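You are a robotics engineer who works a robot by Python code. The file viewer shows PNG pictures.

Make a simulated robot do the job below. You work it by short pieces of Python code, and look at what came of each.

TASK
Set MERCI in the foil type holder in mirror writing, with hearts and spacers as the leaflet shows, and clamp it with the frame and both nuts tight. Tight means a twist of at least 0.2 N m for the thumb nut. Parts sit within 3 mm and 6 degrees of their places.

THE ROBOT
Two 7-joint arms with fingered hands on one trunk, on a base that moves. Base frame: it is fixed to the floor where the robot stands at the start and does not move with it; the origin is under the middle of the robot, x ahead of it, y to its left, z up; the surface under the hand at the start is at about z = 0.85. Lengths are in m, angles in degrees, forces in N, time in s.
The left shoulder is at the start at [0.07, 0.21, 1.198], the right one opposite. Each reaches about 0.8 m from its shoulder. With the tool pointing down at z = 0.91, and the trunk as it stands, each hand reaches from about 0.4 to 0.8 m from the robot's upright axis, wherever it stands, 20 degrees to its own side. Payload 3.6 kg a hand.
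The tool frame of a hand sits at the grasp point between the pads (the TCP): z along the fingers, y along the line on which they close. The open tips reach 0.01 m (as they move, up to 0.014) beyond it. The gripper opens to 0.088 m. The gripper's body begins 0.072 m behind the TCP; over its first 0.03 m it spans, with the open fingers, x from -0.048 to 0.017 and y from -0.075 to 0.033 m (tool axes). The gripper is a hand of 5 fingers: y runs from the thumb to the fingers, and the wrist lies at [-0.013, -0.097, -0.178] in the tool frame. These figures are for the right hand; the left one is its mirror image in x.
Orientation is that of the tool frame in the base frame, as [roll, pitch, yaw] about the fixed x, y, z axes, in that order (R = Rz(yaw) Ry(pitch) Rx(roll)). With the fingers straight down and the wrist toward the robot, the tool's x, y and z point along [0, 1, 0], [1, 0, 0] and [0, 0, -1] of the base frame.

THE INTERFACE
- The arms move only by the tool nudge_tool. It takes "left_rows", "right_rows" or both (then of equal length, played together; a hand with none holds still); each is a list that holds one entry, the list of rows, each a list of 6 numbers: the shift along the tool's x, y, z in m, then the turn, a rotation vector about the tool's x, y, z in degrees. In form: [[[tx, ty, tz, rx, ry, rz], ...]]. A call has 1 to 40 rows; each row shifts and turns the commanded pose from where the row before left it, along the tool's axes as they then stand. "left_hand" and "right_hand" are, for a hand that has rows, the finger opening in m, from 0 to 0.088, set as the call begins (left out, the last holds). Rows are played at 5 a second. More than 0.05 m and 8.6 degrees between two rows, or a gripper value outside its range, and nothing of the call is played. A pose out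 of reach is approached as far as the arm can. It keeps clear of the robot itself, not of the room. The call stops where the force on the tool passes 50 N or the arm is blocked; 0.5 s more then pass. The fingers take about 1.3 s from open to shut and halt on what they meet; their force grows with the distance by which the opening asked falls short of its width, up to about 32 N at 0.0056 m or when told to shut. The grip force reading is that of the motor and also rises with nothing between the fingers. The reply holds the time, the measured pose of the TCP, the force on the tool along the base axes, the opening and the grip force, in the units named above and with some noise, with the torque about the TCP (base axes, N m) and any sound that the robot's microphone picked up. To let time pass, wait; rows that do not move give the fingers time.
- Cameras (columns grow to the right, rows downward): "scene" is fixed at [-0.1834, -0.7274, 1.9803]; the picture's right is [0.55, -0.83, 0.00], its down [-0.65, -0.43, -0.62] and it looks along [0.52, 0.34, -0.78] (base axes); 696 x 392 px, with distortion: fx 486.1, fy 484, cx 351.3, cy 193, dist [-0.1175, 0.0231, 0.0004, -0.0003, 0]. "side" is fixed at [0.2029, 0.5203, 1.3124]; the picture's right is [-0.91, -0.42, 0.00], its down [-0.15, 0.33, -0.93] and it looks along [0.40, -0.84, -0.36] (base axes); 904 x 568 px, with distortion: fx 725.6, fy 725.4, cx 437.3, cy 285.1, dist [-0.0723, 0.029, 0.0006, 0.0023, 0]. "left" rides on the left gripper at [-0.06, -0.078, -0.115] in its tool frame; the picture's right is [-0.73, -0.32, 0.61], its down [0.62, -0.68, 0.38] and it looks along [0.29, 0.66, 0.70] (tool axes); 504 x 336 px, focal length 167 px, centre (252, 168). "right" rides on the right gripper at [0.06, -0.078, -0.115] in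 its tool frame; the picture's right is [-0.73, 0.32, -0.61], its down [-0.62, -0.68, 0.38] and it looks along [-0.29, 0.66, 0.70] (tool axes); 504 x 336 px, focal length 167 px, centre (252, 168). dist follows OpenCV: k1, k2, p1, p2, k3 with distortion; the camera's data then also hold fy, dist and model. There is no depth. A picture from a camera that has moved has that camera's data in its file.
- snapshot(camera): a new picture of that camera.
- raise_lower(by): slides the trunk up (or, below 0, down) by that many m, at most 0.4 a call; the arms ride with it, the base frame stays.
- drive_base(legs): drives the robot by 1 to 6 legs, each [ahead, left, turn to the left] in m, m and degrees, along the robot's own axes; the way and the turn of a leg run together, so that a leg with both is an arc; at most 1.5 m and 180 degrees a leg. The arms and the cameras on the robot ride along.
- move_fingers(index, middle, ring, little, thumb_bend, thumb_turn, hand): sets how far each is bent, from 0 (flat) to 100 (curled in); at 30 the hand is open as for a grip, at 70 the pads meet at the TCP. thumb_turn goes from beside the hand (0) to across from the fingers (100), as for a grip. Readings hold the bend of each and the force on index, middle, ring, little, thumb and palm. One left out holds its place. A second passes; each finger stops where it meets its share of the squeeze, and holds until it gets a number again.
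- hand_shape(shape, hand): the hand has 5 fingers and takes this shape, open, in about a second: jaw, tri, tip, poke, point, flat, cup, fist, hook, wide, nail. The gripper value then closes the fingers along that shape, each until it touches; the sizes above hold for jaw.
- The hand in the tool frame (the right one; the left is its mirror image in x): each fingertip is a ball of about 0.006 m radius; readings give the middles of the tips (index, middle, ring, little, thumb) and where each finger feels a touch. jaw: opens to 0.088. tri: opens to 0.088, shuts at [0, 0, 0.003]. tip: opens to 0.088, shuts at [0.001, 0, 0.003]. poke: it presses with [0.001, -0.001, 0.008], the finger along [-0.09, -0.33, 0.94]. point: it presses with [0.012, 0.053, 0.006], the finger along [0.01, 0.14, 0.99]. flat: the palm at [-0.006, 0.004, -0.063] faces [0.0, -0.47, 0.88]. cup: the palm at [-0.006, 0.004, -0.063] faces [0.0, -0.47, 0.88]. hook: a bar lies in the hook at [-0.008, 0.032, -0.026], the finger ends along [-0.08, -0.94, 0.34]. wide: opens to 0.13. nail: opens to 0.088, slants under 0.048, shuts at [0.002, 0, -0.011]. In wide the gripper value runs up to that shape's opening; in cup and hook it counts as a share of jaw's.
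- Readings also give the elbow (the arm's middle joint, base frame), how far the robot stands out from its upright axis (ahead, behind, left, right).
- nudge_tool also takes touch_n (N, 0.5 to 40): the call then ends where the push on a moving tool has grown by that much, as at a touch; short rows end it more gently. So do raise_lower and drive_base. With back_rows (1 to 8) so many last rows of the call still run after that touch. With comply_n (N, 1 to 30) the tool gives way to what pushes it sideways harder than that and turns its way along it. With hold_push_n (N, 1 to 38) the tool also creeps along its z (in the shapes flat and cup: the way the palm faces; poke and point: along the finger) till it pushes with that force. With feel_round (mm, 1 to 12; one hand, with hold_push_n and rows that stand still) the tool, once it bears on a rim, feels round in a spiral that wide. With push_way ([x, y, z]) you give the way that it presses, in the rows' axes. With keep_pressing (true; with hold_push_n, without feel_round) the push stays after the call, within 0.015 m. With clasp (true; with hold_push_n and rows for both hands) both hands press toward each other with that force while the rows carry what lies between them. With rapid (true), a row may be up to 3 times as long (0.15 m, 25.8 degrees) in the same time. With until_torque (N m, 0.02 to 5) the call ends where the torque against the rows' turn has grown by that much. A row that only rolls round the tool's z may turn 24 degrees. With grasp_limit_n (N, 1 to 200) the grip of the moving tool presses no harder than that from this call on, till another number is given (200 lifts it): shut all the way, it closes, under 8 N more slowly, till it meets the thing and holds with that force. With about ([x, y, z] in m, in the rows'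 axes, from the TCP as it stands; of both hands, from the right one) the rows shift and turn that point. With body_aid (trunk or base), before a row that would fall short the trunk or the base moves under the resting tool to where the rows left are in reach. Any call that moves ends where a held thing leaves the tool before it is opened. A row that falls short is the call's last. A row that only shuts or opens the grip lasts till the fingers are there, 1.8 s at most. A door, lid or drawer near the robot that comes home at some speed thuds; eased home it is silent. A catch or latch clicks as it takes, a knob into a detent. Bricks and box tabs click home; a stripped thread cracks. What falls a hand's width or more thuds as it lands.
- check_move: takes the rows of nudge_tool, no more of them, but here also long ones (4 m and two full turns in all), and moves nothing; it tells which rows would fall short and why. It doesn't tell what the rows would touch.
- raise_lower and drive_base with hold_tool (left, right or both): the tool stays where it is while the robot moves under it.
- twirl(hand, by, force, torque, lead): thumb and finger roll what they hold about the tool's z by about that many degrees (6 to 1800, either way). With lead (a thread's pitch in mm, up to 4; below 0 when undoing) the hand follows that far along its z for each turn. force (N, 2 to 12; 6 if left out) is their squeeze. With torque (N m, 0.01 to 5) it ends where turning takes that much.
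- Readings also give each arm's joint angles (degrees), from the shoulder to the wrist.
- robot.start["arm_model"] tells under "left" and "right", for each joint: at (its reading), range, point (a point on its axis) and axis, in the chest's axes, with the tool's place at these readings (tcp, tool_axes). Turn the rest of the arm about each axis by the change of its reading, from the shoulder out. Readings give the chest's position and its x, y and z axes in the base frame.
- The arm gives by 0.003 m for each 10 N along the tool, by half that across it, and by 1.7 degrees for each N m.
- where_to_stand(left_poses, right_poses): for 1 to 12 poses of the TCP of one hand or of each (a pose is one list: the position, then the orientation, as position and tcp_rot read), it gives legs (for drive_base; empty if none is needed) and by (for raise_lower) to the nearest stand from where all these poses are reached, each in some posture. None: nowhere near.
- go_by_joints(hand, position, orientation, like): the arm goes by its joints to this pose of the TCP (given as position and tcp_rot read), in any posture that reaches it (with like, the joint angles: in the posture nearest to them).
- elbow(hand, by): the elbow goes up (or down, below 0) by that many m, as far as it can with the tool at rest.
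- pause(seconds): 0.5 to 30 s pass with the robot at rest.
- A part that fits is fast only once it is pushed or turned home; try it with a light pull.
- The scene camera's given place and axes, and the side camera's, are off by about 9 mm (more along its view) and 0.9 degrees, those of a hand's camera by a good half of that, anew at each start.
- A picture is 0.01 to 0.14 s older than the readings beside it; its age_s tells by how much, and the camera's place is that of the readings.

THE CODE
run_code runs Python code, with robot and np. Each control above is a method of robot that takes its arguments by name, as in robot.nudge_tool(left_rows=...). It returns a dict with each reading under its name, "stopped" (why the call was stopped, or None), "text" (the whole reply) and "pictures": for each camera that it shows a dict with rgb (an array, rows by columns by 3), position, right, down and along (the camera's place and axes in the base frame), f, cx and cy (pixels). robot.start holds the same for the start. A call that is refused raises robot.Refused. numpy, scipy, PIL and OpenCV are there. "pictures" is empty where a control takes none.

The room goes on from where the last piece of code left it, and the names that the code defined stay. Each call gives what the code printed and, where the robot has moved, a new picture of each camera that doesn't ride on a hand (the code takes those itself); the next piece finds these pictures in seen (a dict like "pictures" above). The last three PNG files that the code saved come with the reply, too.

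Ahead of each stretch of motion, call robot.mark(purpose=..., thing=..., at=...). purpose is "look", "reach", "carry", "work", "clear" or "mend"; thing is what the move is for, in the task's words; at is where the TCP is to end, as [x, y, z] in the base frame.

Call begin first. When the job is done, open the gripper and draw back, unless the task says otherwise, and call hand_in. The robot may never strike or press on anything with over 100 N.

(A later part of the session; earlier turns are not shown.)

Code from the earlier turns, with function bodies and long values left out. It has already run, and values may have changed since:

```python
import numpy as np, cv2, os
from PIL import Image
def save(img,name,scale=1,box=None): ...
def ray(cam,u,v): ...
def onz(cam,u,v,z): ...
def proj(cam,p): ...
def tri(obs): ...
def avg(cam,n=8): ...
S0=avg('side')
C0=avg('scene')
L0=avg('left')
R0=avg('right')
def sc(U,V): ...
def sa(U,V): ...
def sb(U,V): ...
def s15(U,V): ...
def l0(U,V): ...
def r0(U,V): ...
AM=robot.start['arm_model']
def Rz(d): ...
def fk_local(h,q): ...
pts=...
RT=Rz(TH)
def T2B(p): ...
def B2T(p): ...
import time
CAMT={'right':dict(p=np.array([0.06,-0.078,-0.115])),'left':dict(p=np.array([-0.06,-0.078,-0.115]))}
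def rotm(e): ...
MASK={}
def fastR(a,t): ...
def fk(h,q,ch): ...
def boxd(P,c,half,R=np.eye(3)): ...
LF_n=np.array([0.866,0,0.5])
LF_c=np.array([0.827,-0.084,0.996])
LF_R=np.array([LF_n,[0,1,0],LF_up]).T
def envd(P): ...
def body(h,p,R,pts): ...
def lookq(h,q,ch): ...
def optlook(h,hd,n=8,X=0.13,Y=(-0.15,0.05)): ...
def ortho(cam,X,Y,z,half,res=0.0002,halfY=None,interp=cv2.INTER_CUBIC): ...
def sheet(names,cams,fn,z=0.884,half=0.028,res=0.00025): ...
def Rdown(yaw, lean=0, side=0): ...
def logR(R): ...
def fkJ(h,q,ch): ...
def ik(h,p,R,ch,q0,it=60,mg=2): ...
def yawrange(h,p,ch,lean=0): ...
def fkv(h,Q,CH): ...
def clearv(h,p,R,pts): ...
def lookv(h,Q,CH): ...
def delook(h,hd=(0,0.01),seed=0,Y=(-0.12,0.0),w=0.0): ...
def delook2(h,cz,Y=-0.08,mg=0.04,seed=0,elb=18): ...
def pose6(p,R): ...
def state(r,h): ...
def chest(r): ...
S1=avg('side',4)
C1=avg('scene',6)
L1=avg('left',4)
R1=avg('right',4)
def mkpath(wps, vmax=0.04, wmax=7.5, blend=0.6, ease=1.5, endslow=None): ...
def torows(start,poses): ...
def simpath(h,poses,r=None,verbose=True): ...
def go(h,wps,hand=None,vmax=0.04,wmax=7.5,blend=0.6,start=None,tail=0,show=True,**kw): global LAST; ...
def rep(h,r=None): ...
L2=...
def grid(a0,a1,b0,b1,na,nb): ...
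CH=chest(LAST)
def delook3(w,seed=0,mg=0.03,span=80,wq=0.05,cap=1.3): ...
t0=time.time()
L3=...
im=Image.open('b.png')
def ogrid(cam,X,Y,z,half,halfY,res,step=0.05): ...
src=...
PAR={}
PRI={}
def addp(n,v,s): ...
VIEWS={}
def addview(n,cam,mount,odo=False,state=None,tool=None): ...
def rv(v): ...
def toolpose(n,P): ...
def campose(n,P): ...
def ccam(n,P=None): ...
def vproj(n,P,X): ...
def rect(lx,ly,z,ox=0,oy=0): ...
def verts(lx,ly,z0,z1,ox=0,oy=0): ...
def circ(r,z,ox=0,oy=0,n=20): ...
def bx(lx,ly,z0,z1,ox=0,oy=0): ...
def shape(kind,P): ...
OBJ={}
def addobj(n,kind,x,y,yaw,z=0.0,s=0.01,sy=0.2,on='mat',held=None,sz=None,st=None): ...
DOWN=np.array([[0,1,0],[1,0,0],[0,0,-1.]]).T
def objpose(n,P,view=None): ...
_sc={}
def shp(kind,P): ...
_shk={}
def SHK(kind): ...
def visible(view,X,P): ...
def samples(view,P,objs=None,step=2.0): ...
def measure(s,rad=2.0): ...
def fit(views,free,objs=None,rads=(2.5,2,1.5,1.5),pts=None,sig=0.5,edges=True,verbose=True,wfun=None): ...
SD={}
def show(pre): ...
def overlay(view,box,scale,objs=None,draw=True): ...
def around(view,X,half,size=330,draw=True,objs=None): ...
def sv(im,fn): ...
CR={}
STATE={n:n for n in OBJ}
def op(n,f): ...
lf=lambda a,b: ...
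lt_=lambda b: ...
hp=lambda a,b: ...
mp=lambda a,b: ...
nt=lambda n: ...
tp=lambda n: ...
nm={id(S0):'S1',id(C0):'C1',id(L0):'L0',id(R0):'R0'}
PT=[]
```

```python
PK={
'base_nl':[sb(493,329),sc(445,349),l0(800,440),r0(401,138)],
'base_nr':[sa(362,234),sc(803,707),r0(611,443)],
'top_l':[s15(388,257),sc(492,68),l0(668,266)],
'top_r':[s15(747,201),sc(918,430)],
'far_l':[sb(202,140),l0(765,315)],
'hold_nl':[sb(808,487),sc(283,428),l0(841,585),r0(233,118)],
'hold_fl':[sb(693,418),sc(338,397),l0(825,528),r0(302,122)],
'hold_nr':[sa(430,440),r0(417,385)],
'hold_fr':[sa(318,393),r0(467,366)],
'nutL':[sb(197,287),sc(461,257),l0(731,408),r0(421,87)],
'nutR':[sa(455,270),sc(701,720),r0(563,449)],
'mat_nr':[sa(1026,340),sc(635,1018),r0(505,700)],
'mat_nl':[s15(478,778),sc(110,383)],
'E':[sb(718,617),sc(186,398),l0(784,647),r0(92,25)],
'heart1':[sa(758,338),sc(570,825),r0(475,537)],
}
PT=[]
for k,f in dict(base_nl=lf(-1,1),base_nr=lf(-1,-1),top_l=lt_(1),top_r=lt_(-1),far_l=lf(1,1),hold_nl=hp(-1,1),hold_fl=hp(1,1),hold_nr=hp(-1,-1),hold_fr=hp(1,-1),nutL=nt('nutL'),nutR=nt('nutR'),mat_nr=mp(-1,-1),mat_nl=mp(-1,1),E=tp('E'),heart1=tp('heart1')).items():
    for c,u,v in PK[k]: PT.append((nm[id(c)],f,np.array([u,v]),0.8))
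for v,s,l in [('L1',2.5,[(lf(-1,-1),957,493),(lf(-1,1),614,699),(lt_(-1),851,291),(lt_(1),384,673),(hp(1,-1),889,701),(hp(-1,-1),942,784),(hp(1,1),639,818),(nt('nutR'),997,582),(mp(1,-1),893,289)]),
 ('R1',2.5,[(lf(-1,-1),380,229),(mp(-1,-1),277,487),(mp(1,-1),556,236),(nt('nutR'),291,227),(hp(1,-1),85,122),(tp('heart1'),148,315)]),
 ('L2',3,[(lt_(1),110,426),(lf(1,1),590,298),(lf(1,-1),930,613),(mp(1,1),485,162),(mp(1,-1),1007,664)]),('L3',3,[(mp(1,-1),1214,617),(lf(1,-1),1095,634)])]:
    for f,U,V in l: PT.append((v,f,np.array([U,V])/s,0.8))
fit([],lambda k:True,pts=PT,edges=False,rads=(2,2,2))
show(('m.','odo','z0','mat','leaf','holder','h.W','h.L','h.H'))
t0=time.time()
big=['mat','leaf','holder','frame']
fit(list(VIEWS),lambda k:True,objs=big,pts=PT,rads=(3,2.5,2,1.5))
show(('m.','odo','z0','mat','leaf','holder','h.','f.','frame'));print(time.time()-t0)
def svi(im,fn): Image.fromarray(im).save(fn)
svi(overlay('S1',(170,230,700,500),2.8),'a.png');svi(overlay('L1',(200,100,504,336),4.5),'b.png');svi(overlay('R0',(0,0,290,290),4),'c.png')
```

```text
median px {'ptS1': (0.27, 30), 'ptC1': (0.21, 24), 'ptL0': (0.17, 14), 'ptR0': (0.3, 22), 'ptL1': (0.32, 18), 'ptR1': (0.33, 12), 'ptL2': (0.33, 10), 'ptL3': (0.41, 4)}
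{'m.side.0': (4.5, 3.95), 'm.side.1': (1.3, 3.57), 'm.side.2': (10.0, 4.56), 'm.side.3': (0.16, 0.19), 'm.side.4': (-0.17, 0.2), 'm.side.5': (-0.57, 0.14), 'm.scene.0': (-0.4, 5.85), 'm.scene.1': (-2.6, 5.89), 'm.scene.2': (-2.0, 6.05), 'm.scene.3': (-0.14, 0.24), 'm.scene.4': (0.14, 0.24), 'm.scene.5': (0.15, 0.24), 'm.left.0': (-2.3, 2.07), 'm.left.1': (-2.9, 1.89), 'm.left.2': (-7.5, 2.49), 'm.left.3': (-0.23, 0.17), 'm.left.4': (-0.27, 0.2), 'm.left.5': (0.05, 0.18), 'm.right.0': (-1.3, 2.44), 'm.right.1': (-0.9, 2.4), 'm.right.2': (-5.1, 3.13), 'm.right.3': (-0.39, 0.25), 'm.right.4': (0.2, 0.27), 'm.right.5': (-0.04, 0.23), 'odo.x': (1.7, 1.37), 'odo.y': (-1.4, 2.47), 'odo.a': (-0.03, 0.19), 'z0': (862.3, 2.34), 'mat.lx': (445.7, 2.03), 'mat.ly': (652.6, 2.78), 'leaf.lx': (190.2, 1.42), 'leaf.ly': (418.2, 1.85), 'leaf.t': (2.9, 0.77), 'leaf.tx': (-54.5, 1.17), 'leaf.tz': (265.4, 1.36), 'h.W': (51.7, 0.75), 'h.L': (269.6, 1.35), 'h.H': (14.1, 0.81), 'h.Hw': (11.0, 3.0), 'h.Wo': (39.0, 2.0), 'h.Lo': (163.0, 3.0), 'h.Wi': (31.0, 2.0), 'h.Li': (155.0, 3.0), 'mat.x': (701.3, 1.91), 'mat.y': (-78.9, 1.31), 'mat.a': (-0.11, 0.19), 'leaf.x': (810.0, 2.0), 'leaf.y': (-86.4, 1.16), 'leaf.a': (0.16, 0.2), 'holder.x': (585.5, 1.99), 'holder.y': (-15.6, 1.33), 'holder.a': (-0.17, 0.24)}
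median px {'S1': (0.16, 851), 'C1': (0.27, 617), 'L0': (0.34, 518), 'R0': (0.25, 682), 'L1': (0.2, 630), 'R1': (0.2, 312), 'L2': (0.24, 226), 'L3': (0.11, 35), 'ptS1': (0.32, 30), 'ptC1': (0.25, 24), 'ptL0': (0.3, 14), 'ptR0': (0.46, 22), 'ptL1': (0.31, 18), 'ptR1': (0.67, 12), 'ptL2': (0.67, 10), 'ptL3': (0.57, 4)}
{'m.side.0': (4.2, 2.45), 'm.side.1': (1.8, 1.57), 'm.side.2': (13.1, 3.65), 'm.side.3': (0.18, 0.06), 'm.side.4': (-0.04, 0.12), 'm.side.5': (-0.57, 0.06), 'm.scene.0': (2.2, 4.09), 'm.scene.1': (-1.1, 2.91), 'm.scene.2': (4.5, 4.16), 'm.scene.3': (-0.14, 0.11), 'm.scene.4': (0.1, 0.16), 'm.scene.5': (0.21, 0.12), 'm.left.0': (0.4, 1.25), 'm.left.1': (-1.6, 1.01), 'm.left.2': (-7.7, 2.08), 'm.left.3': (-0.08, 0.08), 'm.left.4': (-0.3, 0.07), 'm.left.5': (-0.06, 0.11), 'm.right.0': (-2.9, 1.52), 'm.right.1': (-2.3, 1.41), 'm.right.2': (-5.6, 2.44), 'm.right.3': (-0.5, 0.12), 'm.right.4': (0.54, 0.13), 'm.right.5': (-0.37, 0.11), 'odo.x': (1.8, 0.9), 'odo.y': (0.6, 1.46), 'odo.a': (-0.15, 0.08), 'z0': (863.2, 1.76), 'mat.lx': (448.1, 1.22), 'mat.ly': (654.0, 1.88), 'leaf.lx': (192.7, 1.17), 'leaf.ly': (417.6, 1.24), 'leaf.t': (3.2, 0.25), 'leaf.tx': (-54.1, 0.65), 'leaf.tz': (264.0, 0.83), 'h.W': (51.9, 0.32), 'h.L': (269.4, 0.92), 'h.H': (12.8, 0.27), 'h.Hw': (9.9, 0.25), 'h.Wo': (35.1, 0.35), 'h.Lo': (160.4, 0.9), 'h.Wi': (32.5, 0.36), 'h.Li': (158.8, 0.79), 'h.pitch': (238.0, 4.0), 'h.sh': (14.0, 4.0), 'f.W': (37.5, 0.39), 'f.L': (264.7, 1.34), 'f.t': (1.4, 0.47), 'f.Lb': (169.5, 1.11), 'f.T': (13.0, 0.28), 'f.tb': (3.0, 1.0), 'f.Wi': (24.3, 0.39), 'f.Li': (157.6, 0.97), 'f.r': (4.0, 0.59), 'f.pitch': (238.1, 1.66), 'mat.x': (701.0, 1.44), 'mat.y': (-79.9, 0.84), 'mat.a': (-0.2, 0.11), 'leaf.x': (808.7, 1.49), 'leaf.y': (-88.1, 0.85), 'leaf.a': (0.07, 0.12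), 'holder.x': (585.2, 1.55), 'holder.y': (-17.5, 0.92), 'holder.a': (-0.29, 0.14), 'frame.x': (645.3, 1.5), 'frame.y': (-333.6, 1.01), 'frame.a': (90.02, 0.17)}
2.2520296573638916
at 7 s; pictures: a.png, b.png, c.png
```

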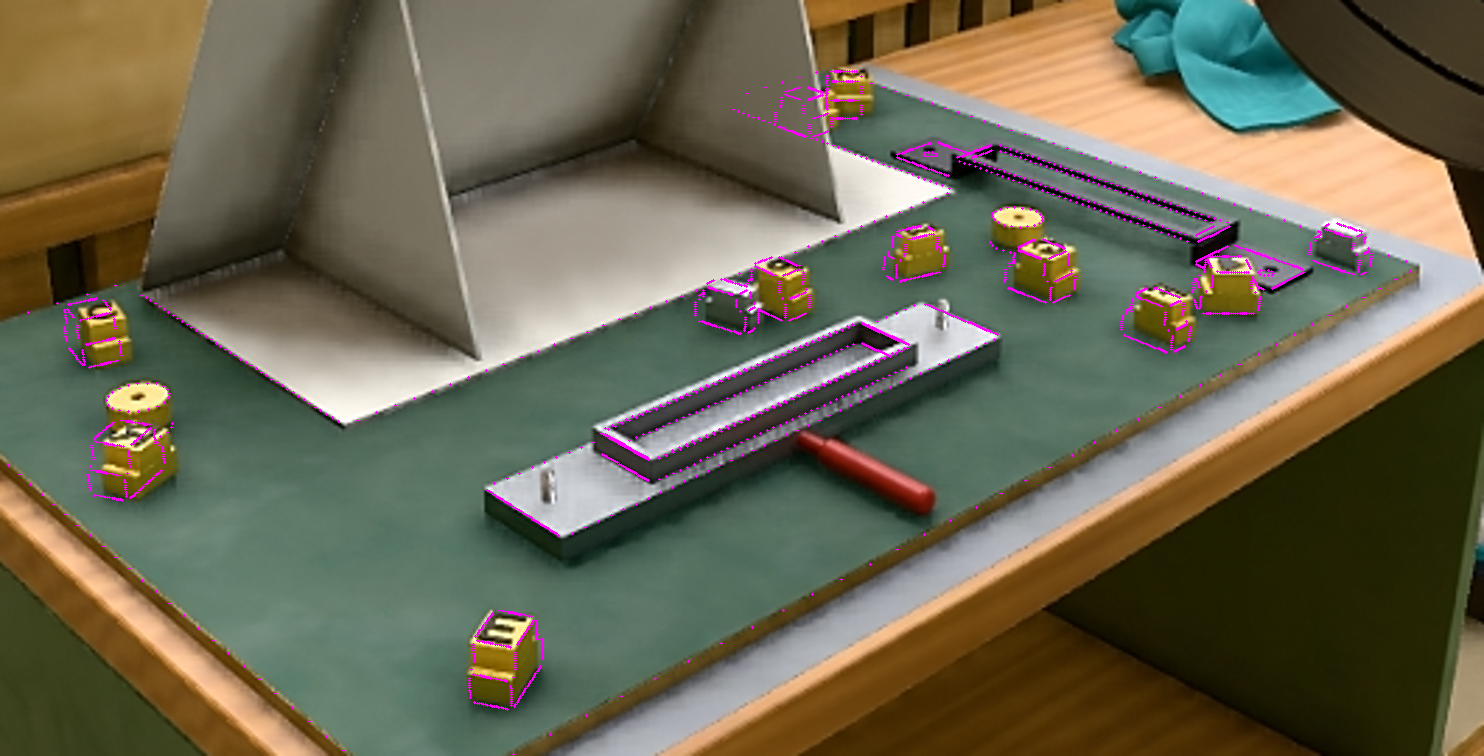

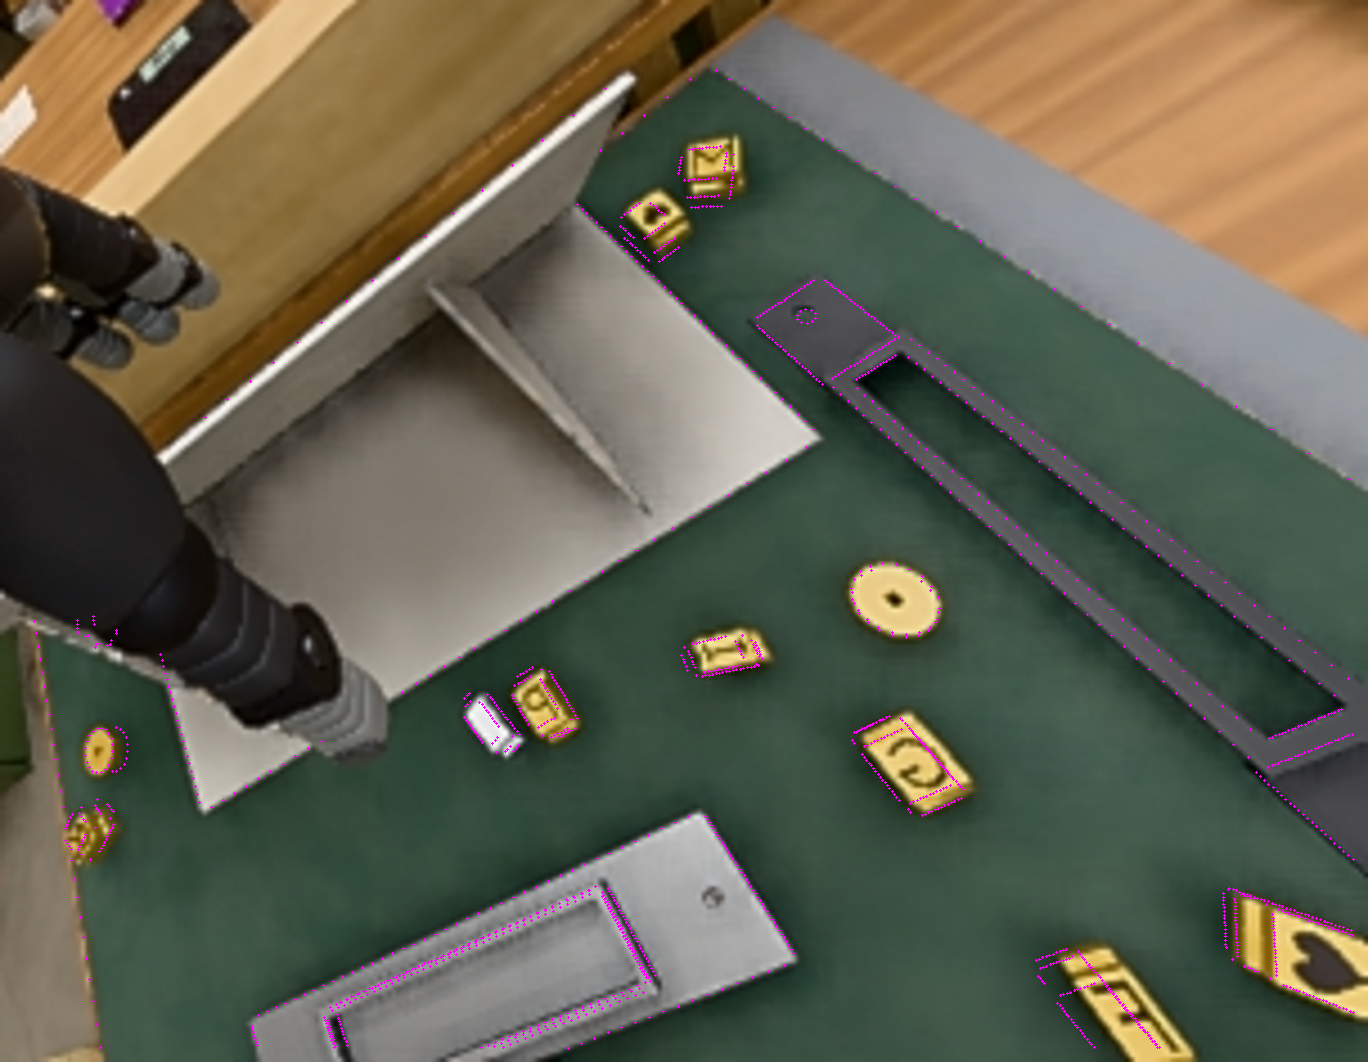

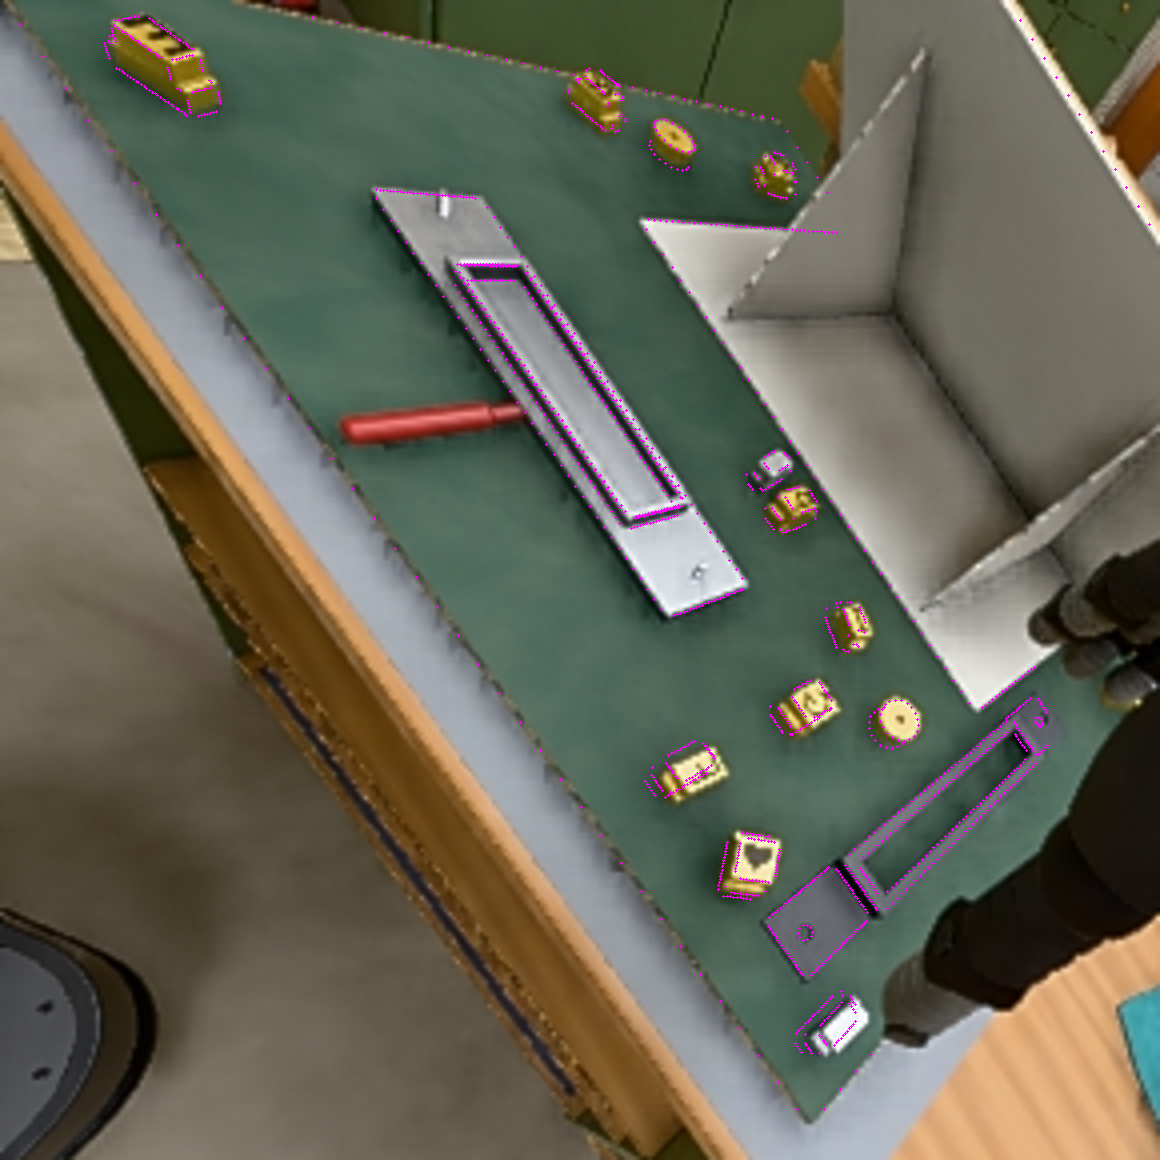

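```python
src2=r'''
BR={'holder':(3,0.4),'frame':(1.7,0.2),'nut':(3.4,2),'sp':(3.4,1.3),'leaf':(3,0.5)}
def boxes(view,P):
    bs=[]
    for n in VIEWS[view]['state'].values():
        p,R=objpose(n,P,view);k=OBJ[n]['kind']
        if k=='leaf':
            bs.append((p+[0,0,P['leaf.t']/2],np.array([P['leaf.lx'],P['leaf.ly'],P['leaf.t']])/2,R,(3,0.5)))
            for Yg in(0.125,-0.125):
                for i in range(10):
                    z=0.004+0.02*i+0.01;x0=-0.085+0.07*(z-0.012)/0.2;x1=0.096-0.577*z
                    if x1>x0: bs.append((p+R@[(x0+x1)/2,Yg,z],np.array([(x1-x0)/2,0.003,0.01]),R,(np.nan,np.nan)))
            bs.append((p+R@[0.02,0,0.133],np.array([0.002,0.21,0.152]),R@LF_R,(np.nan,np.nan)))
        elif k=='nut':
            r=P['n.r']
            for a in range(10): bs.append((p+R@[0,0,P['n.h']/2],np.array([r*np.cos(np.pi/20),r*np.sin(np.pi/20),P['n.h']/2]),R@fastR((0,0,1),np.pi/20+a*np.pi/10),BR['nut']))
        else:
            for cc,hh in shp(k,P)[1]: bs.append((p+R@cc,np.array(hh),R,BR.get(k,(3.4,2))))
    return bs
def cast(c,D,bs):
    best=np.full(len(D),np.inf);val=np.ones(len(D))
    dm=D.mean(0);dm/=np.linalg.norm(dm);spread=np.arccos(np.clip((D@dm).min(),-1,1))
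    for cc,hh,R,br in bs:
        v=cc-c;dist=np.linalg.norm(v);rr=np.linalg.norm(hh)
        if dist>rr and np.arccos(np.clip(v@dm/dist,-1,1))>spread+np.arcsin(rr/dist): continue
        o=(c-cc)@R;d=D@R;d=np.where(np.abs(d)<1e-9,1e-9,d)
        t1=(-hh-o)/d;t2=(hh-o)/d;tm=np.minimum(t1,t2);tn=tm.max(1);tf=np.maximum(t1,t2).min(1)
        hit=(tn<tf)&(tn>0)&(tn<best-1e-7)
        best[hit]=tn[hit];val[hit]=np.where(tm[hit].argmax(1)==2,br[0],br[1])
    return best,val
def samples(view,P,objs=None,step=1.5,thin=1.3):
    out=[];bs=boxes(view,P);c,Rc=campose(view,P);V=VIEWS[view];H,W=V['img'].shape[:2]
    for n in V['state'].values():
        if objs is not None and n not in objs: continue
        p,R=objpose(n,P,view);El=shp(OBJ[n]['kind'],P)[0];E=El@R.T+p;kind=OBJ[n]['kind']
        uv=vproj(view,P,E.reshape(-1,3)).reshape(-1,2,2);ln=np.linalg.norm(uv[:,0]-uv[:,1],axis=1)
        idx=[];t=[]
        for i,l in enumerate(ln):
            if kind=='frame' and np.linalg.norm(El[i,0]-El[i,1])<0.004: continue
            if kind=='nut': k=max(1,int(l/step));ts=(np.arange(k)+0.5)/k
            elif l<2.5: continue
            else:
                k=int(np.clip((l-2)/step,1,60));m=min(1.2/l,0.5);ts=m+(np.arange(k)+0.5)/k*(1-2*m)
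            idx+=[i]*k;t+=list(ts)
        if not idx: continue
        idx=np.array(idx);t=np.array(t)[:,None];X=E[idx,0]*(1-t)+E[idx,1]*t
        u=vproj(view,P,X);ok=(((X-c)@Rc[:,2])>0.02)&(u[:,0]>3)&(u[:,0]<W-3)&(u[:,1]>3)&(u[:,1]<H-3)
        if V.get('mask') is not None:
            i=np.clip(u,0,[W-1,H-1]).astype(int);ok&=~V['mask'][i[:,1],i[:,0]]
        if not ok.any(): continue
        X,idx,t,u=X[ok],idx[ok],t[ok],u[ok]
        D=E[idx,1]-E[idx,0];D/=np.linalg.norm(D,axis=1)[:,None]
        tg=vproj(view,P,X+1e-4*D)-u;tg/=np.linalg.norm(tg,axis=1)[:,None]+1e-12;nr=np.stack([-tg[:,1],tg[:,0]],1)
        r=X-c;dist=np.linalg.norm(r,axis=1);r/=dist[:,None];N=np.cross(r,D);N/=np.linalg.norm(N,axis=1)[:,None]+1e-12
        k=((vproj(view,P,X+1e-4*N)-u)*nr).sum(1)/1e-4;N=N/np.where(np.abs(k)<1e-6,1e-6,k)[:,None]
        res=[]
        for o in(-thin,-0.12,0.12,thin):
            d=X+o*N-c;d/=np.linalg.norm(d,axis=1)[:,None];res.append(cast(c,d,bs))
        ok=(np.minimum(res[1][0],res[2][0])>dist-0.002)
        if kind=='mat':
            inw=((p-X)*N).sum(1);pol=-np.sign(inw);ok&=np.isinf(res[0][0])&np.isinf(res[3][0])
        elif kind=='leaf':
            pol=np.sign(res[2][1]-res[1][1]);ok&=(idx<3)&(np.abs(res[2][1]-res[1][1])>0.5)
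        else:
            df=res[2][1]-res[1][1];pol=np.sign(df);ok&=np.abs(df)>0.5
            ok&=(np.abs(res[0][1]-res[1][1])<0.7)&(np.abs(res[3][1]-res[2][1])<0.7)
        if ok.any(): out.append(dict(view=view,obj=n,idx=idx[ok],t=t[ok],u=u[ok],tg=tg[ok],pol=pol[ok],kind=kind))
    return out
def measure(s,rad=2.0):
    img=VIEWS[s['view']]['img'];u,tg=s['u'],s['tg'];nr=np.stack([-tg[:,1],tg[:,0]],1)
    d=np.arange(-rad-1,rad+1.01,0.25);prof=0
    for a in(-1,0,1):
        q=(u[:,None]+nr[:,None]*d[None,:,None]+a*tg[:,None]*0.8-0.5).astype(np.float32)
        prof=prof+cv2.remap(img,q[...,0],q[...,1],cv2.INTER_CUBIC,borderMode=cv2.BORDER_REPLICATE)/3
    cw=np.array({'frame':(1.3,-0.4,0.9)}.get(s['kind'],(0.6,0.4,0.0)))
    g=((prof[:,6:]-prof[:,:-6])@cw)*s['pol'][:,None];dd=d[3:-3]
    pk=(g[:,1:-1]>=g[:,:-2])&(g[:,1:-1]>g[:,2:])
    sc_=np.where(pk,g[:,1:-1]*np.exp(-0.5*(dd[1:-1]/(0.7*rad))**2),0);j=sc_.argmax(1)+1;i=np.arange(len(u))
    a,b,c=g[i,j-1],g[i,j],g[i,j+1];off=dd[j]+0.25*np.clip(0.5*(a-c)/np.minimum(a-2*b+c,-1e-6),-1,1)
    w=np.clip((b-10)/45,0,1)*(sc_.max(1)>0)
    s.update(n=nr,m=u+nr*off[:,None],w=w,off=off);return s
'''
exec(src2)
for k in PAR:
    if k.startswith(('h.W','h.Lo','h.Li','h.Hw','f.')): PAR[k]=PRI[k][0]
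fit(list(VIEWS),lambda k:True,objs=big,pts=PT,rads=(2,2,1.5,1.5))
show(('m.','odo','z0','mat','leaf','holder','h.','f.','frame'))
# start values of small parts from the brass/white silhouette
small=[n for n in OBJ if n not in big]
for n in small:
    if n not in('E','heart1','nutL','nutR'): PAR[n+'.y']-=0.005
PAR['heart2.x']+=0.003;PAR['M.x']+=0.003;PAR['C.x']-=0.002
fit(list(VIEWS),lambda k:k.split('.')[0] in small,objs=small,rads=(3,3,2.5,2,2,1.5))
fit(list(VIEWS),lambda k:True,pts=PT,rads=(2,1.5,1.5,1.5))
show(('m.','odo','z0','holder','h.','f.','frame','t.','w.','n.'));show(tuple(n+'.' for n in small))
svi(overlay('S1',(170,230,700,500),2.8),'a.png');svi(overlay('L1',(200,100,504,336),4.5),'b.png');svi(overlay('R1',(0,0,240,200),6),'c.png')
```

```text
median px {'S1': (0.1, 1028), 'C1': (0.1, 630), 'L0': (0.12, 412), 'R0': (0.14, 671), 'L1': (0.08, 487), 'R1': (0.15, 308), 'L2': (0.15, 195), 'L3': (0.13, 49), 'ptS1': (0.3, 30), 'ptC1': (0.3, 24), 'ptL0': (0.26, 14), 'ptR0': (0.31, 22), 'ptL1': (0.21, 18), 'ptR1': (0.55, 12), 'ptL2': (0.57, 10), 'ptL3': (0.47, 4)}
{'m.side.0': (1.4, 2.75), 'm.side.1': (0.9, 1.7), 'm.side.2': (11.0, 3.83), 'm.side.3': (0.11, 0.07), 'm.side.4': (0.04, 0.14), 'm.side.5': (-0.59, 0.07), 'm.scene.0': (-1.8, 4.23), 'm.scene.1': (-6.8, 3.8), 'm.scene.2': (2.3, 4.44), 'm.scene.3': (-0.35, 0.15), 'm.scene.4': (0.25, 0.17), 'm.scene.5': (0.23, 0.13), 'm.left.0': (-1.6, 1.35), 'm.left.1': (-2.8, 1.03), 'm.left.2': (-6.7, 2.1), 'm.left.3': (-0.13, 0.08), 'm.left.4': (-0.1, 0.09), 'm.left.5': (0.07, 0.12), 'm.right.0': (-3.0, 1.55), 'm.right.1': (0.1, 1.53), 'm.right.2': (-4.8, 2.51), 'm.right.3': (-0.36, 0.13), 'm.right.4': (0.39, 0.14), 'm.right.5': (-0.05, 0.12), 'odo.x': (2.1, 0.92), 'odo.y': (-1.1, 1.53), 'odo.a': (-0.03, 0.09), 'z0': (862.6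, 1.8), 'mat.lx': (448.0, 1.28), 'mat.ly': (654.0, 1.98), 'leaf.lx': (192.2, 1.16), 'leaf.ly': (418.5, 1.29), 'leaf.t': (3.0, 0.28), 'leaf.tx': (-53.5, 0.81), 'leaf.tz': (263.8, 0.99), 'h.W': (52.1, 0.27), 'h.L': (270.1, 0.92), 'h.H': (13.2, 0.29), 'h.Hw': (11.7, 0.22), 'h.Wo': (38.3, 0.41), 'h.Lo': (163.8, 0.83), 'h.Wi': (29.3, 0.4), 'h.Li': (155.5, 0.85), 'h.pitch': (238.0, 4.0), 'h.sh': (14.0, 4.0), 'f.W': (38.4, 0.43), 'f.L': (268.4, 2.15), 'f.t': (3.5, 0.45), 'f.Lb': (173.5, 1.23), 'f.T': (16.1, 0.28), 'f.tb': (3.0, 1.0), 'f.Wi': (23.1, 0.37), 'f.Li': (156.8, 1.14), 'f.r': (3.5, 1.0), 'f.pitch': (238.0, 4.0), 'mat.x': (701.7, 1.47), 'mat.y': (-79.8, 0.87), 'mat.a': (-0.29, 0.12), 'leaf.x': (809.6, 1.5), 'leaf.y': (-87.4, 0.86), 'leaf.a': (0.01, 0.13), 'holder.x': (586.2, 1.57), 'holder.y': (-16.2, 0.98), 'holder.a': (-0.41, 0.14), 'frame.x': (645.5, 1.58), 'frame.y': (-333.6, 1.03), 'frame.a': (89.97, 0.18)}
median px {'S1': (0.51, 440), 'C1': (0.25, 189), 'L0': (0.31, 123), 'R0': (0.36, 233), 'L1': (0.23, 250), 'R1': (0.4, 384), 'L2': (0.33, 79), 'L3': (0.04, 9)}
median px {'S1': (0.12, 1462), 'C1': (0.11, 814), 'L0': (0.11, 539), 'R0': (0.15, 909), 'L1': (0.09, 739), 'R1': (0.13, 682), 'L2': (0.18, 275), 'L3': (0.13, 62), 'ptS1': (0.37, 30), 'ptC1': (0.24, 24), 'ptL0': (0.29, 14), 'ptR0': (0.3, 22), 'ptL1': (0.22, 18), 'ptR1': (0.52, 12), 'ptL2': (0.61, 10), 'ptL3': (0.52, 4)}
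{'m.side.0': (1.1, 2.33), 'm.side.1': (4.2, 1.28), 'm.side.2': (10.9, 3.41), 'm.side.3': (0.26, 0.04), 'm.side.4': (0.05, 0.12), 'm.side.5': (-0.53, 0.04), 'm.scene.0': (-3.7, 3.22), 'm.scene.1': (-6.1, 2.76), 'm.scene.2': (1.1, 4.02), 'm.scene.3': (-0.34, 0.1), 'm.scene.4': (0.32, 0.12), 'm.scene.5': (0.23, 0.11), 'm.left.0': (-0.7, 1.13), 'm.left.1': (-2.4, 0.87), 'm.left.2': (-6.5, 1.87), 'm.left.3': (-0.06, 0.07), 'm.left.4': (-0.15, 0.07), 'm.left.5': (0.14, 0.11), 'm.right.0': (-5.3, 1.29), 'm.right.1': (0.6, 1.24), 'm.right.2': (-5.0, 2.17), 'm.right.3': (-0.38, 0.09), 'm.right.4': (0.6, 0.09), 'm.right.5': (0.01, 0.1), 'odo.x': (2.3, 0.85), 'odo.y': (-1.7, 1.31), 'odo.a': (0.03, 0.07), 'z0': (862.5, 1.6), 'h.W': (52.2, 0.25), 'h.L': (270.5, 0.83), 'h.H': (12.1, 0.21), 'h.Hw': (11.8, 0.22), 'h.Wo': (38.5, 0.4), 'h.Lo': (163.8, 0.75), 'h.Wi': (29.3, 0.39), 'h.Li': (155.6, 0.76), 'h.pitch': (238.0, 4.0), 'h.sh': (14.0, 4.0), 'f.W': (38.2, 0.4), 'f.L': (269.0, 2.1), 'f.t': (3.0, 0.42), 'f.Lb': (173.9, 1.2), 'f.T': (15.5, 0.23), 'f.tb': (3.0, 1.0), 'f.Wi': (23.3, 0.33), 'f.Li': (156.8, 1.12), 'f.r': (3.5, 1.0), 'f.pitch': (238.0, 4.0), 'n.r': (14.0, 0.11), 'n.h': (14.3, 0.2), 't.lb': (27.7, 0.2), 't.hb': (10.4, 0.24), 't.lt': (21.6, 0.15), 't.H': (21.3, 0.16), 't.Hs': (19.0, 0.19), 'w.sp': (12.7, 0.22), 'w.heart': (20.1, 0.27), 'w.M': (24.7, 0.66), 'w.E': (17.1, 0.32), 'w.R': (20.1, 0.52), 'w.C': (18.2, 0.41), 'w.I': (12.7, 0.38), 'w.P': (16.5, 0.27), 'w.G': (21.5, 0.27), 'w.F': (15.3, 0.21), 'holder.x': (586.4, 1.37), 'holder.y': (-16.1, 0.86), 'holder.a': (-0.44, 0.13), 'frame.x': (645.3, 1.4), 'frame.y': (-333.7, 0.92), 'frame.a': (89.86, 0.17)}
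{'E.x': (514.7, 1.6), 'E.y': (184.5, 1.26), 'E.a': (122.53, 1.41), 'R.x': (735.1, 1.5), 'R.y': (211.9, 1.22), 'R.a': (114.16, 2.31), 'C.x': (857.0, 1.45), 'C.y': (165.3, 1.11), 'C.a': (166.78, 2.01), 'sp1.x': (676.9, 1.28), 'sp1.y': (-84.6, 0.76), 'sp1.a': (14.46, 1.68), 'P.x': (672.7, 1.27), 'P.y': (-114.5, 0.75), 'P.a': (3.28, 1.38), 'I.x': (656.9, 1.27), 'I.y': (-202.6, 0.81), 'I.a': (76.13, 2.13), 'G.x': (597.1, 1.32), 'G.y': (-233.3, 0.8), 'G.a': (0.39, 1.02), 'F.x': (522.4, 1.41), 'F.y': (-232.8, 0.84), 'F.a': (-4.7, 0.93), 'heart1.x': (519.3, 1.43), 'heart1.y': (-285.1, 0.9), 'heart1.a': (43.06, 0.78), 'sp2.x': (509.5, 1.48), 'sp2.y': (-378.6, 1.05), 'sp2.a': (-4.63, 1.68), 'heart2.x': (853.5, 1.27), 'heart2.y': (-319.9, 1.02), 'heart2.a': (175.41, 3.22), 'M.x': (858.8, 1.27), 'M.y': (-361.8, 1.11), 'M.a': (140.68, 2.32), 'nutL.x': (779.6, 1.46), 'nutL.y': (188.2, 1.15), 'nutL.a': (0.0, 0.01), 'nutR.x': (645.4, 1.28), 'nutR.y': (-269.0, 0.84), 'nutR.a': (-0.0, 0.01)}
at 7 s; pictures: a.png, b.png, c.png
```

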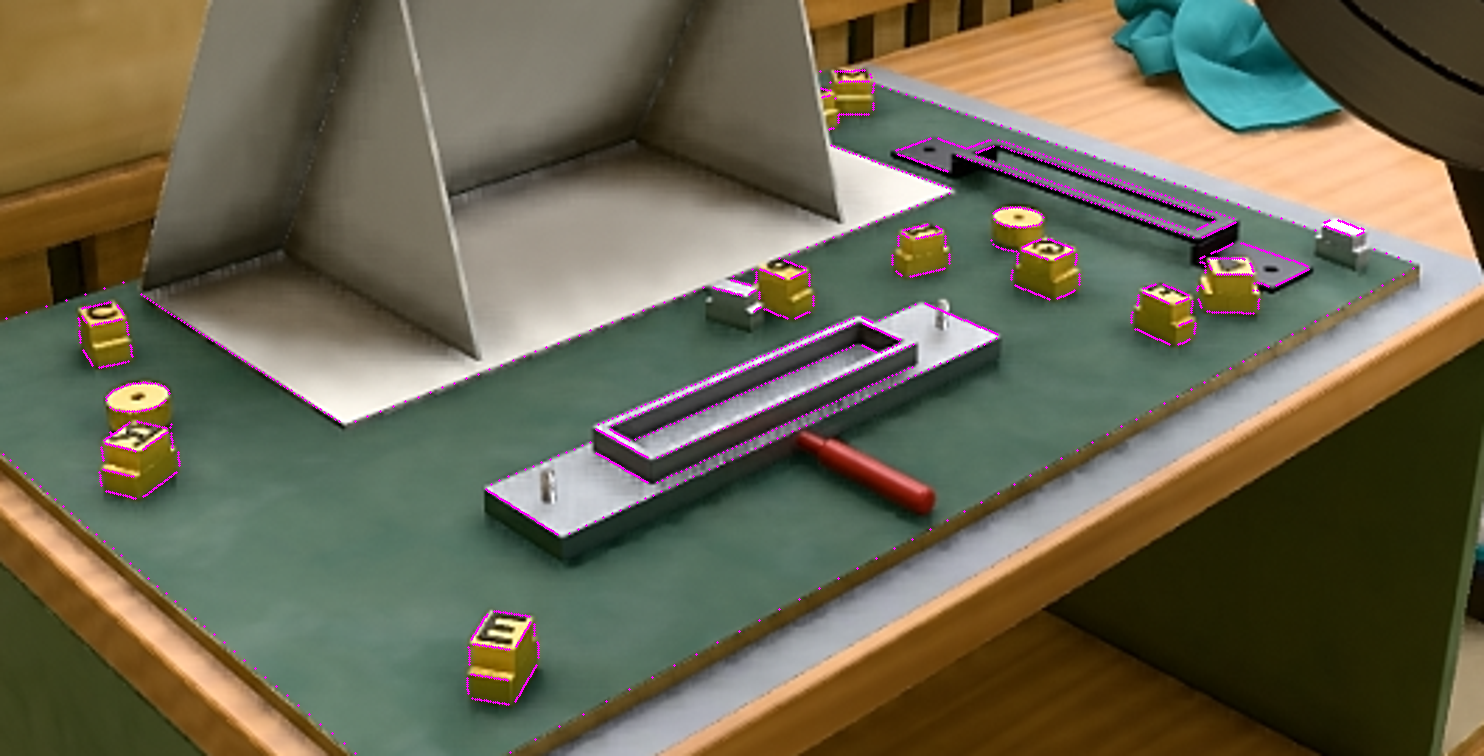

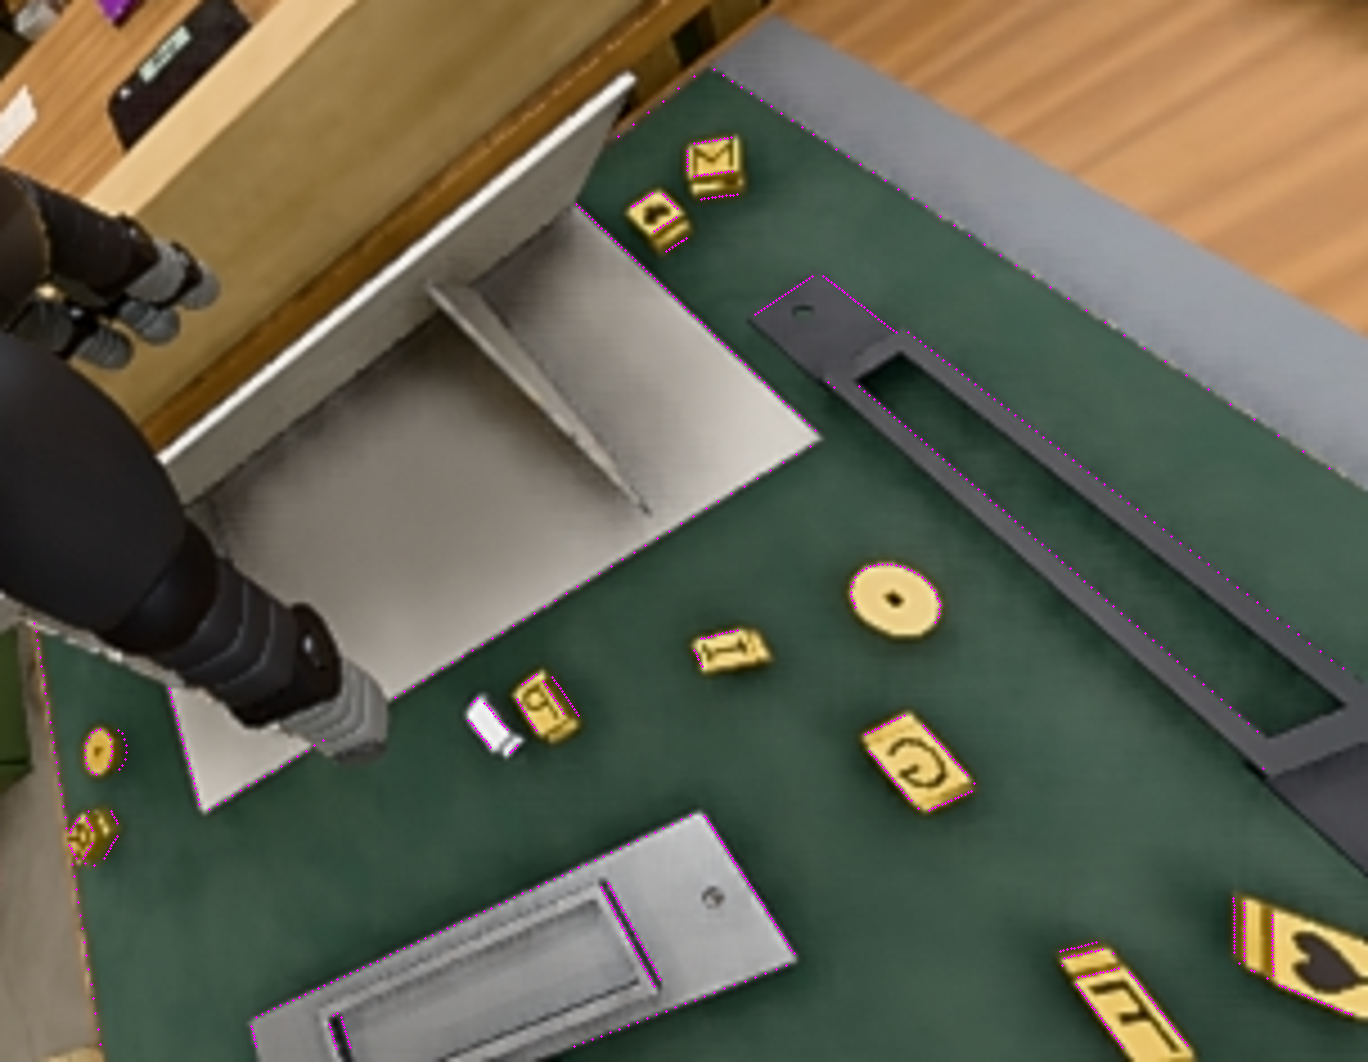

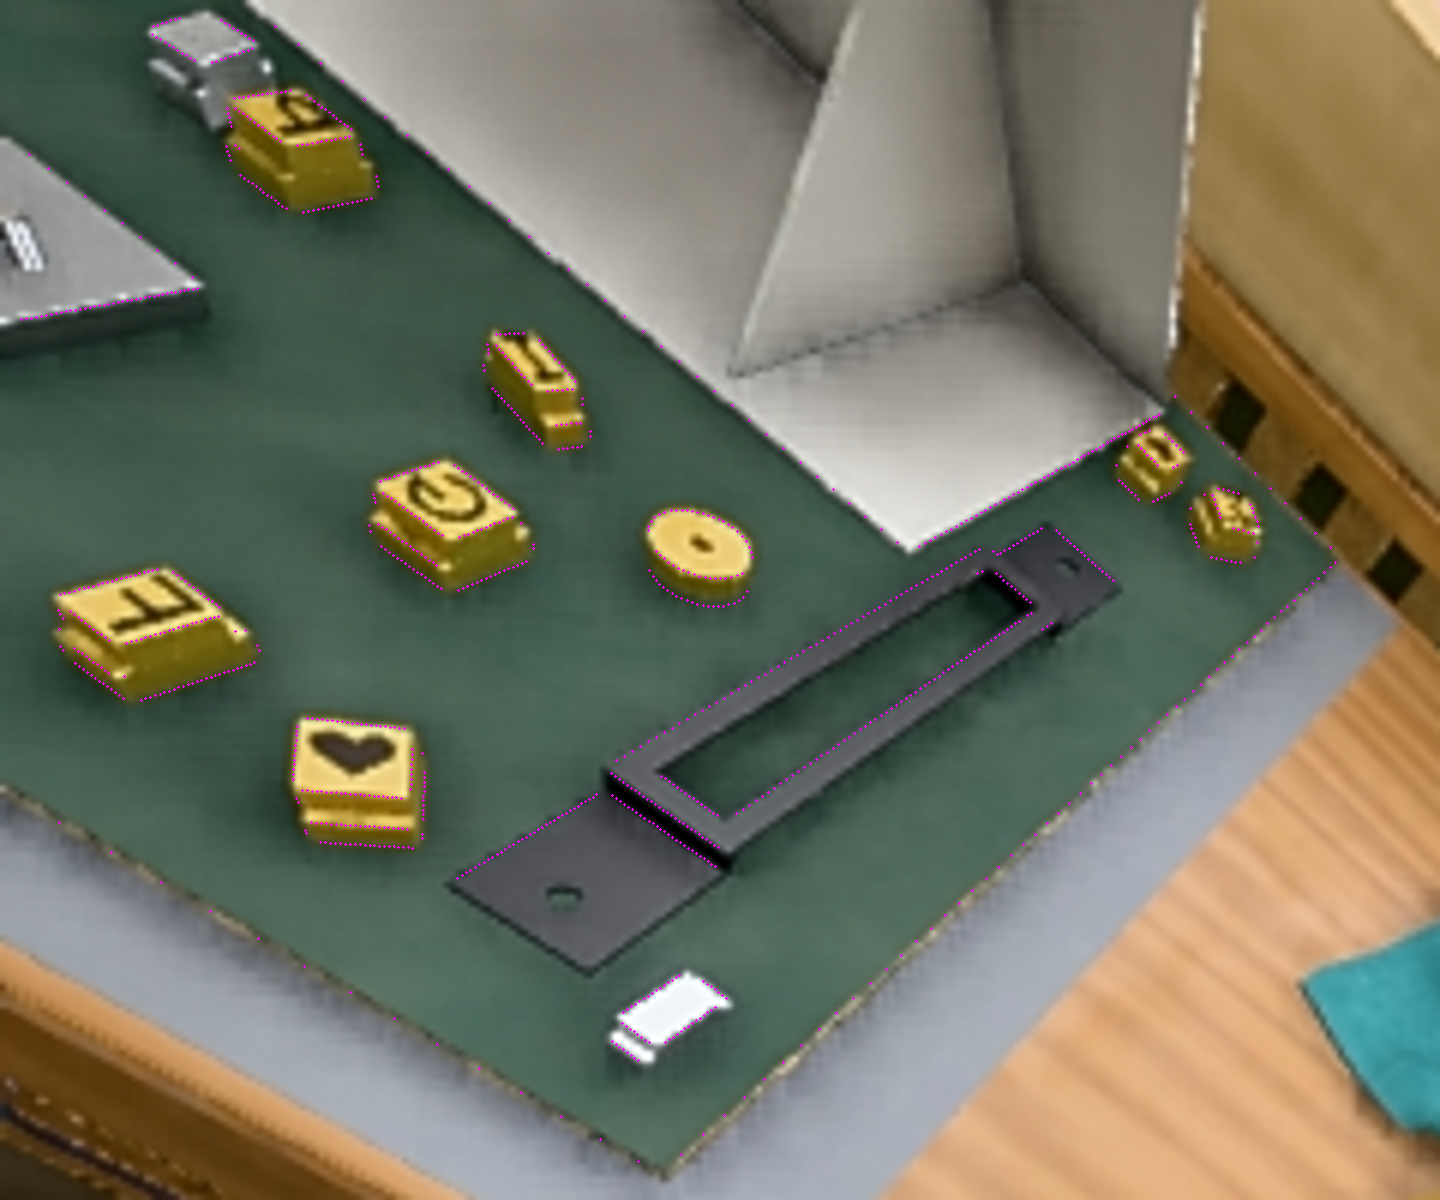

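```python
LF_c=np.array([0.830,-0.0874,0.996])
def envd(P):
    d=[boxd(P,LF_c,np.array([0.003,0.21,0.152]),LF_R),boxd(P,np.array([0.995,-0.6,0.95]),np.array([0.03,0.88,0.115]))]
    for Yg in (0.0376,-0.2124):
        A=np.array([0.724,0.865]);B=np.array([0.790,1.07]);n=np.array([-(B-A)[1],(B-A)[0]]);n/=np.linalg.norm(n)
        e=np.maximum(np.maximum((P[:,[0,2]]-A)@n,(P-LF_c)@LF_n),0)
        d.append(np.hypot(e,P[:,1]-Yg))
    return np.min(d,0)
def ikall(h,p,R,ch,n=25,seed=0):
    rng=np.random.default_rng(seed);rg=np.array(AM[h]['range']);out=[]
    for i in range(n):
        q0=np.r_[rng.uniform(-40,110),rng.uniform(0,90),rng.uniform(-120,120),rng.uniform(20,130),rng.uniform(-150,150),rng.uniform(-80,0),rng.uniform(-170,170)]
        q,e=ik(h,np.array(p),R,ch,q0,80,1)
        if e<1e-3 and q[5]<20:
            pp,RR,pts=fk(h,q,ch);out.append((np.min(np.minimum(q-rg[:,0],rg[:,1]-q)),clearv(h,pp[None],RR[None],pts[None]).min(),q,pts[3]))
    out.sort(key=lambda a:-a[0]);return out
def tst(nm,h,p,R,ch=None):
    o=ikall(h,p,R,ch or CH)
    print(nm,h,'none' if not o else ('margin %.0f clear %.3f'%o[0][:2],o[0][2].round(0),o[0][3].round(2)))
xy=lambda n:[PAR[n+'.x'],PAR[n+'.y']]
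z=0.887
tst('sp1','left',xy('sp1')+[z],Rdown(14))
for Y in(0.055,-0.05): tst('slot','left',[0.586,Y,0.9],Rdown(0))
tst('slot','right',[0.586,-0.087,0.9],Rdown(0))
tst('sp2','right',xy('sp2')+[z],Rdown(-5));tst('sp2 up','right',xy('sp2')+[z+0.06],Rdown(-5))
tst('heart1','left',xy('heart1')+[z],Rdown(-137));tst('heart1','right',xy('heart1')+[z],Rdown(223))
for s in(0,10,20,30):
    tst('heart2 %d'%s,'right',xy('heart2')+[z],Rdown(-5,0,s));tst('M %d'%s,'right',xy('M')+[z],Rdown(-39,0,s))
tst('E','left',xy('E')+[z],Rdown(-57.5))
for s in(0,-10): tst('C %d'%s,'left',xy('C')+[z],Rdown(-13,0,s))
for s in(0,15,30):
    tst('R %d'%s,'left',xy('R')+[z],Rdown(-66,0,s));tst('Rslot %d'%s,'left',[0.586,-0.02,0.9],Rdown(-180,0,s));tst('Rslot up %d'%s,'left',[0.586,-0.02,0.93],Rdown(-180,0,s))
tst('I','right',xy('I')+[z],Rdown(76));tst('frame','right',xy('frame')+[z],Rdown(90))
print(Rdown(0,0,20))
```

```text
sp1 left ('margin 12 clear 0.066', array([  95.,    8., -121.,   92.,   55.,  -69.,  113.]), array([0.51, 0.15, 1.21]))
slot left ('margin 9 clear 0.085', array([  87.,   48., -112.,  128.,   34.,  -72.,   96.]), array([0.43, 0.34, 1.18]))
slot left ('margin 10 clear 0.097', array([  99.,   21., -123.,  119.,   43.,  -71.,  115.]), array([0.5 , 0.21, 1.23]))
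slot right ('margin 11 clear 0.120', array([ 100.,   15., -124.,  116.,   46.,  -70.,  118.]), array([ 0.5 , -0.35,  1.24]))
sp2 right ('margin 5 clear 0.222', array([  75.,   86., -108.,  139.,   24.,  -58.,   81.]), array([ 0.25, -0.6 ,  1.18]))
sp2 up right none
heart1 left ('margin 10 clear 0.110', array([  81.,  -13., -105.,   59.,  127.,  -62.,  -78.]), array([0.49, 0.03, 1.14]))
heart1 right ('margin 1 clear 0.126', array([ 108.,   24., -140.,  105.,  114.,  -80., -160.]), array([ 0.48, -0.4 ,  1.26]))
heart2 0 right ('margin 38 clear -0.017', array([  84.,   25., -109.,   48.,   75.,  -39.,   42.]), array([ 0.49, -0.4 ,  1.16]))
M 0 right ('margin 24 clear -0.038', array([  80.,   18., -100.,   34.,   60.,  -57.,   70.]), array([ 0.5 , -0.36,  1.14]))
heart2 10 right ('margin 43 clear 0.009', array([ 77.,  29., -93.,  47.,  77., -38.,  33.]), array([ 0.48, -0.42,  1.13]))
M 10 right ('margin 30 clear -0.027', array([ 79.,  27., -99.,  46.,  57., -51.,  80.]), array([ 0.48, -0.4 ,  1.14]))
heart2 20 right ('margin 43 clear 0.008', array([  79.,   30., -103.,   45.,  104.,  -30.,   21.]), array([ 0.48, -0.42,  1.14]))
M 20 right ('margin 38 clear -0.019', array([ 78.,  33., -98.,  54.,  55., -43.,  88.]), array([ 0.47, -0.43,  1.14]))
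heart2 30 right ('margin 38 clear 0.014', array([ 74.,  31., -94.,  40., 119., -31.,   5.]), array([ 0.47, -0.43,  1.12]))
M 30 right ('margin 47 clear 0.001', array([ 76.,  37., -97.,  58.,  51., -34.,  96.]), array([ 0.45, -0.45,  1.13]))
E left ('margin 20 clear 0.185', array([-43., 125.,  -2., 124.,  18.,   5.,  61.]), array([0.35, 0.38, 1.3 ]))
C 0 left ('margin 37 clear 0.017', array([  83.,   25., -110.,   40.,  103.,  -34.,    1.]), array([0.49, 0.24, 1.15]))
C -10 left ('margin 27 clear 0.017', array([ 66.,  20., -47.,  29.,  68., -52., -15.]), array([0.48, 0.21, 1.1 ]))
R 0 left ('margin 25 clear 0.080', array([ 77.,  47., -93.,  58., 125., -56., -70.]), array([0.43, 0.33, 1.14]))
Rslot 0 left ('margin 3 clear 0.028', array([ 104.,    2., -143.,   71.,  156.,  -78., -146.]), array([0.51, 0.12, 1.25]))
Rslot up 0 left ('margin 1 clear 0.016', array([ 109.,    2., -145.,   73.,  160.,  -80., -146.]), array([0.5 , 0.12, 1.28]))
R 15 left ('margin 22 clear 0.081', array([ 47.,  49., -46.,  76.,  84., -59., -60.]), array([0.38, 0.35, 1.06]))
Rslot 15 left ('margin 5 clear 0.030', array([  99.,   15., -131.,   75.,  150.,  -76., -151.]), array([0.5 , 0.19, 1.23]))
Rslot up 15 left ('margin 4 clear 0.017', array([ 104.,   16., -131.,   78.,  152.,  -77., -150.]), array([0.5 , 0.19, 1.25]))
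R 30 left ('margin 50 clear 0.086', array([ 62.,  60., -78.,  89.,  81., -31., -51.]), array([0.36, 0.38, 1.12]))
Rslot 30 left ('margin 5 clear 0.037', array([  92.,   25., -120.,   77.,  147.,  -76., -159.]), array([0.49, 0.24, 1.19]))
Rslot up 30 left ('margin 4 clear 0.022', array([  95.,   26., -119.,   80.,  148.,  -77., -157.]), array([0.49, 0.24, 1.21]))
I right ('margin 31 clear 0.045', array([ 69.,  44., -84.,  90.,  98., -50., -40.]), array([ 0.43, -0.49,  1.12]))
frame right ('margin 21 clear 0.075', array([ 79.,  55., -98.,  80., 125., -60., -80.]), array([ 0.4 , -0.53,  1.16]))
[[ 0.          1.          0.        ]
 [ 0.93969262  0.          0.34202014]
 [ 0.34202014  0.         -0.93969262]]
at 7 s; pictures: none, as the robot has not moved
```

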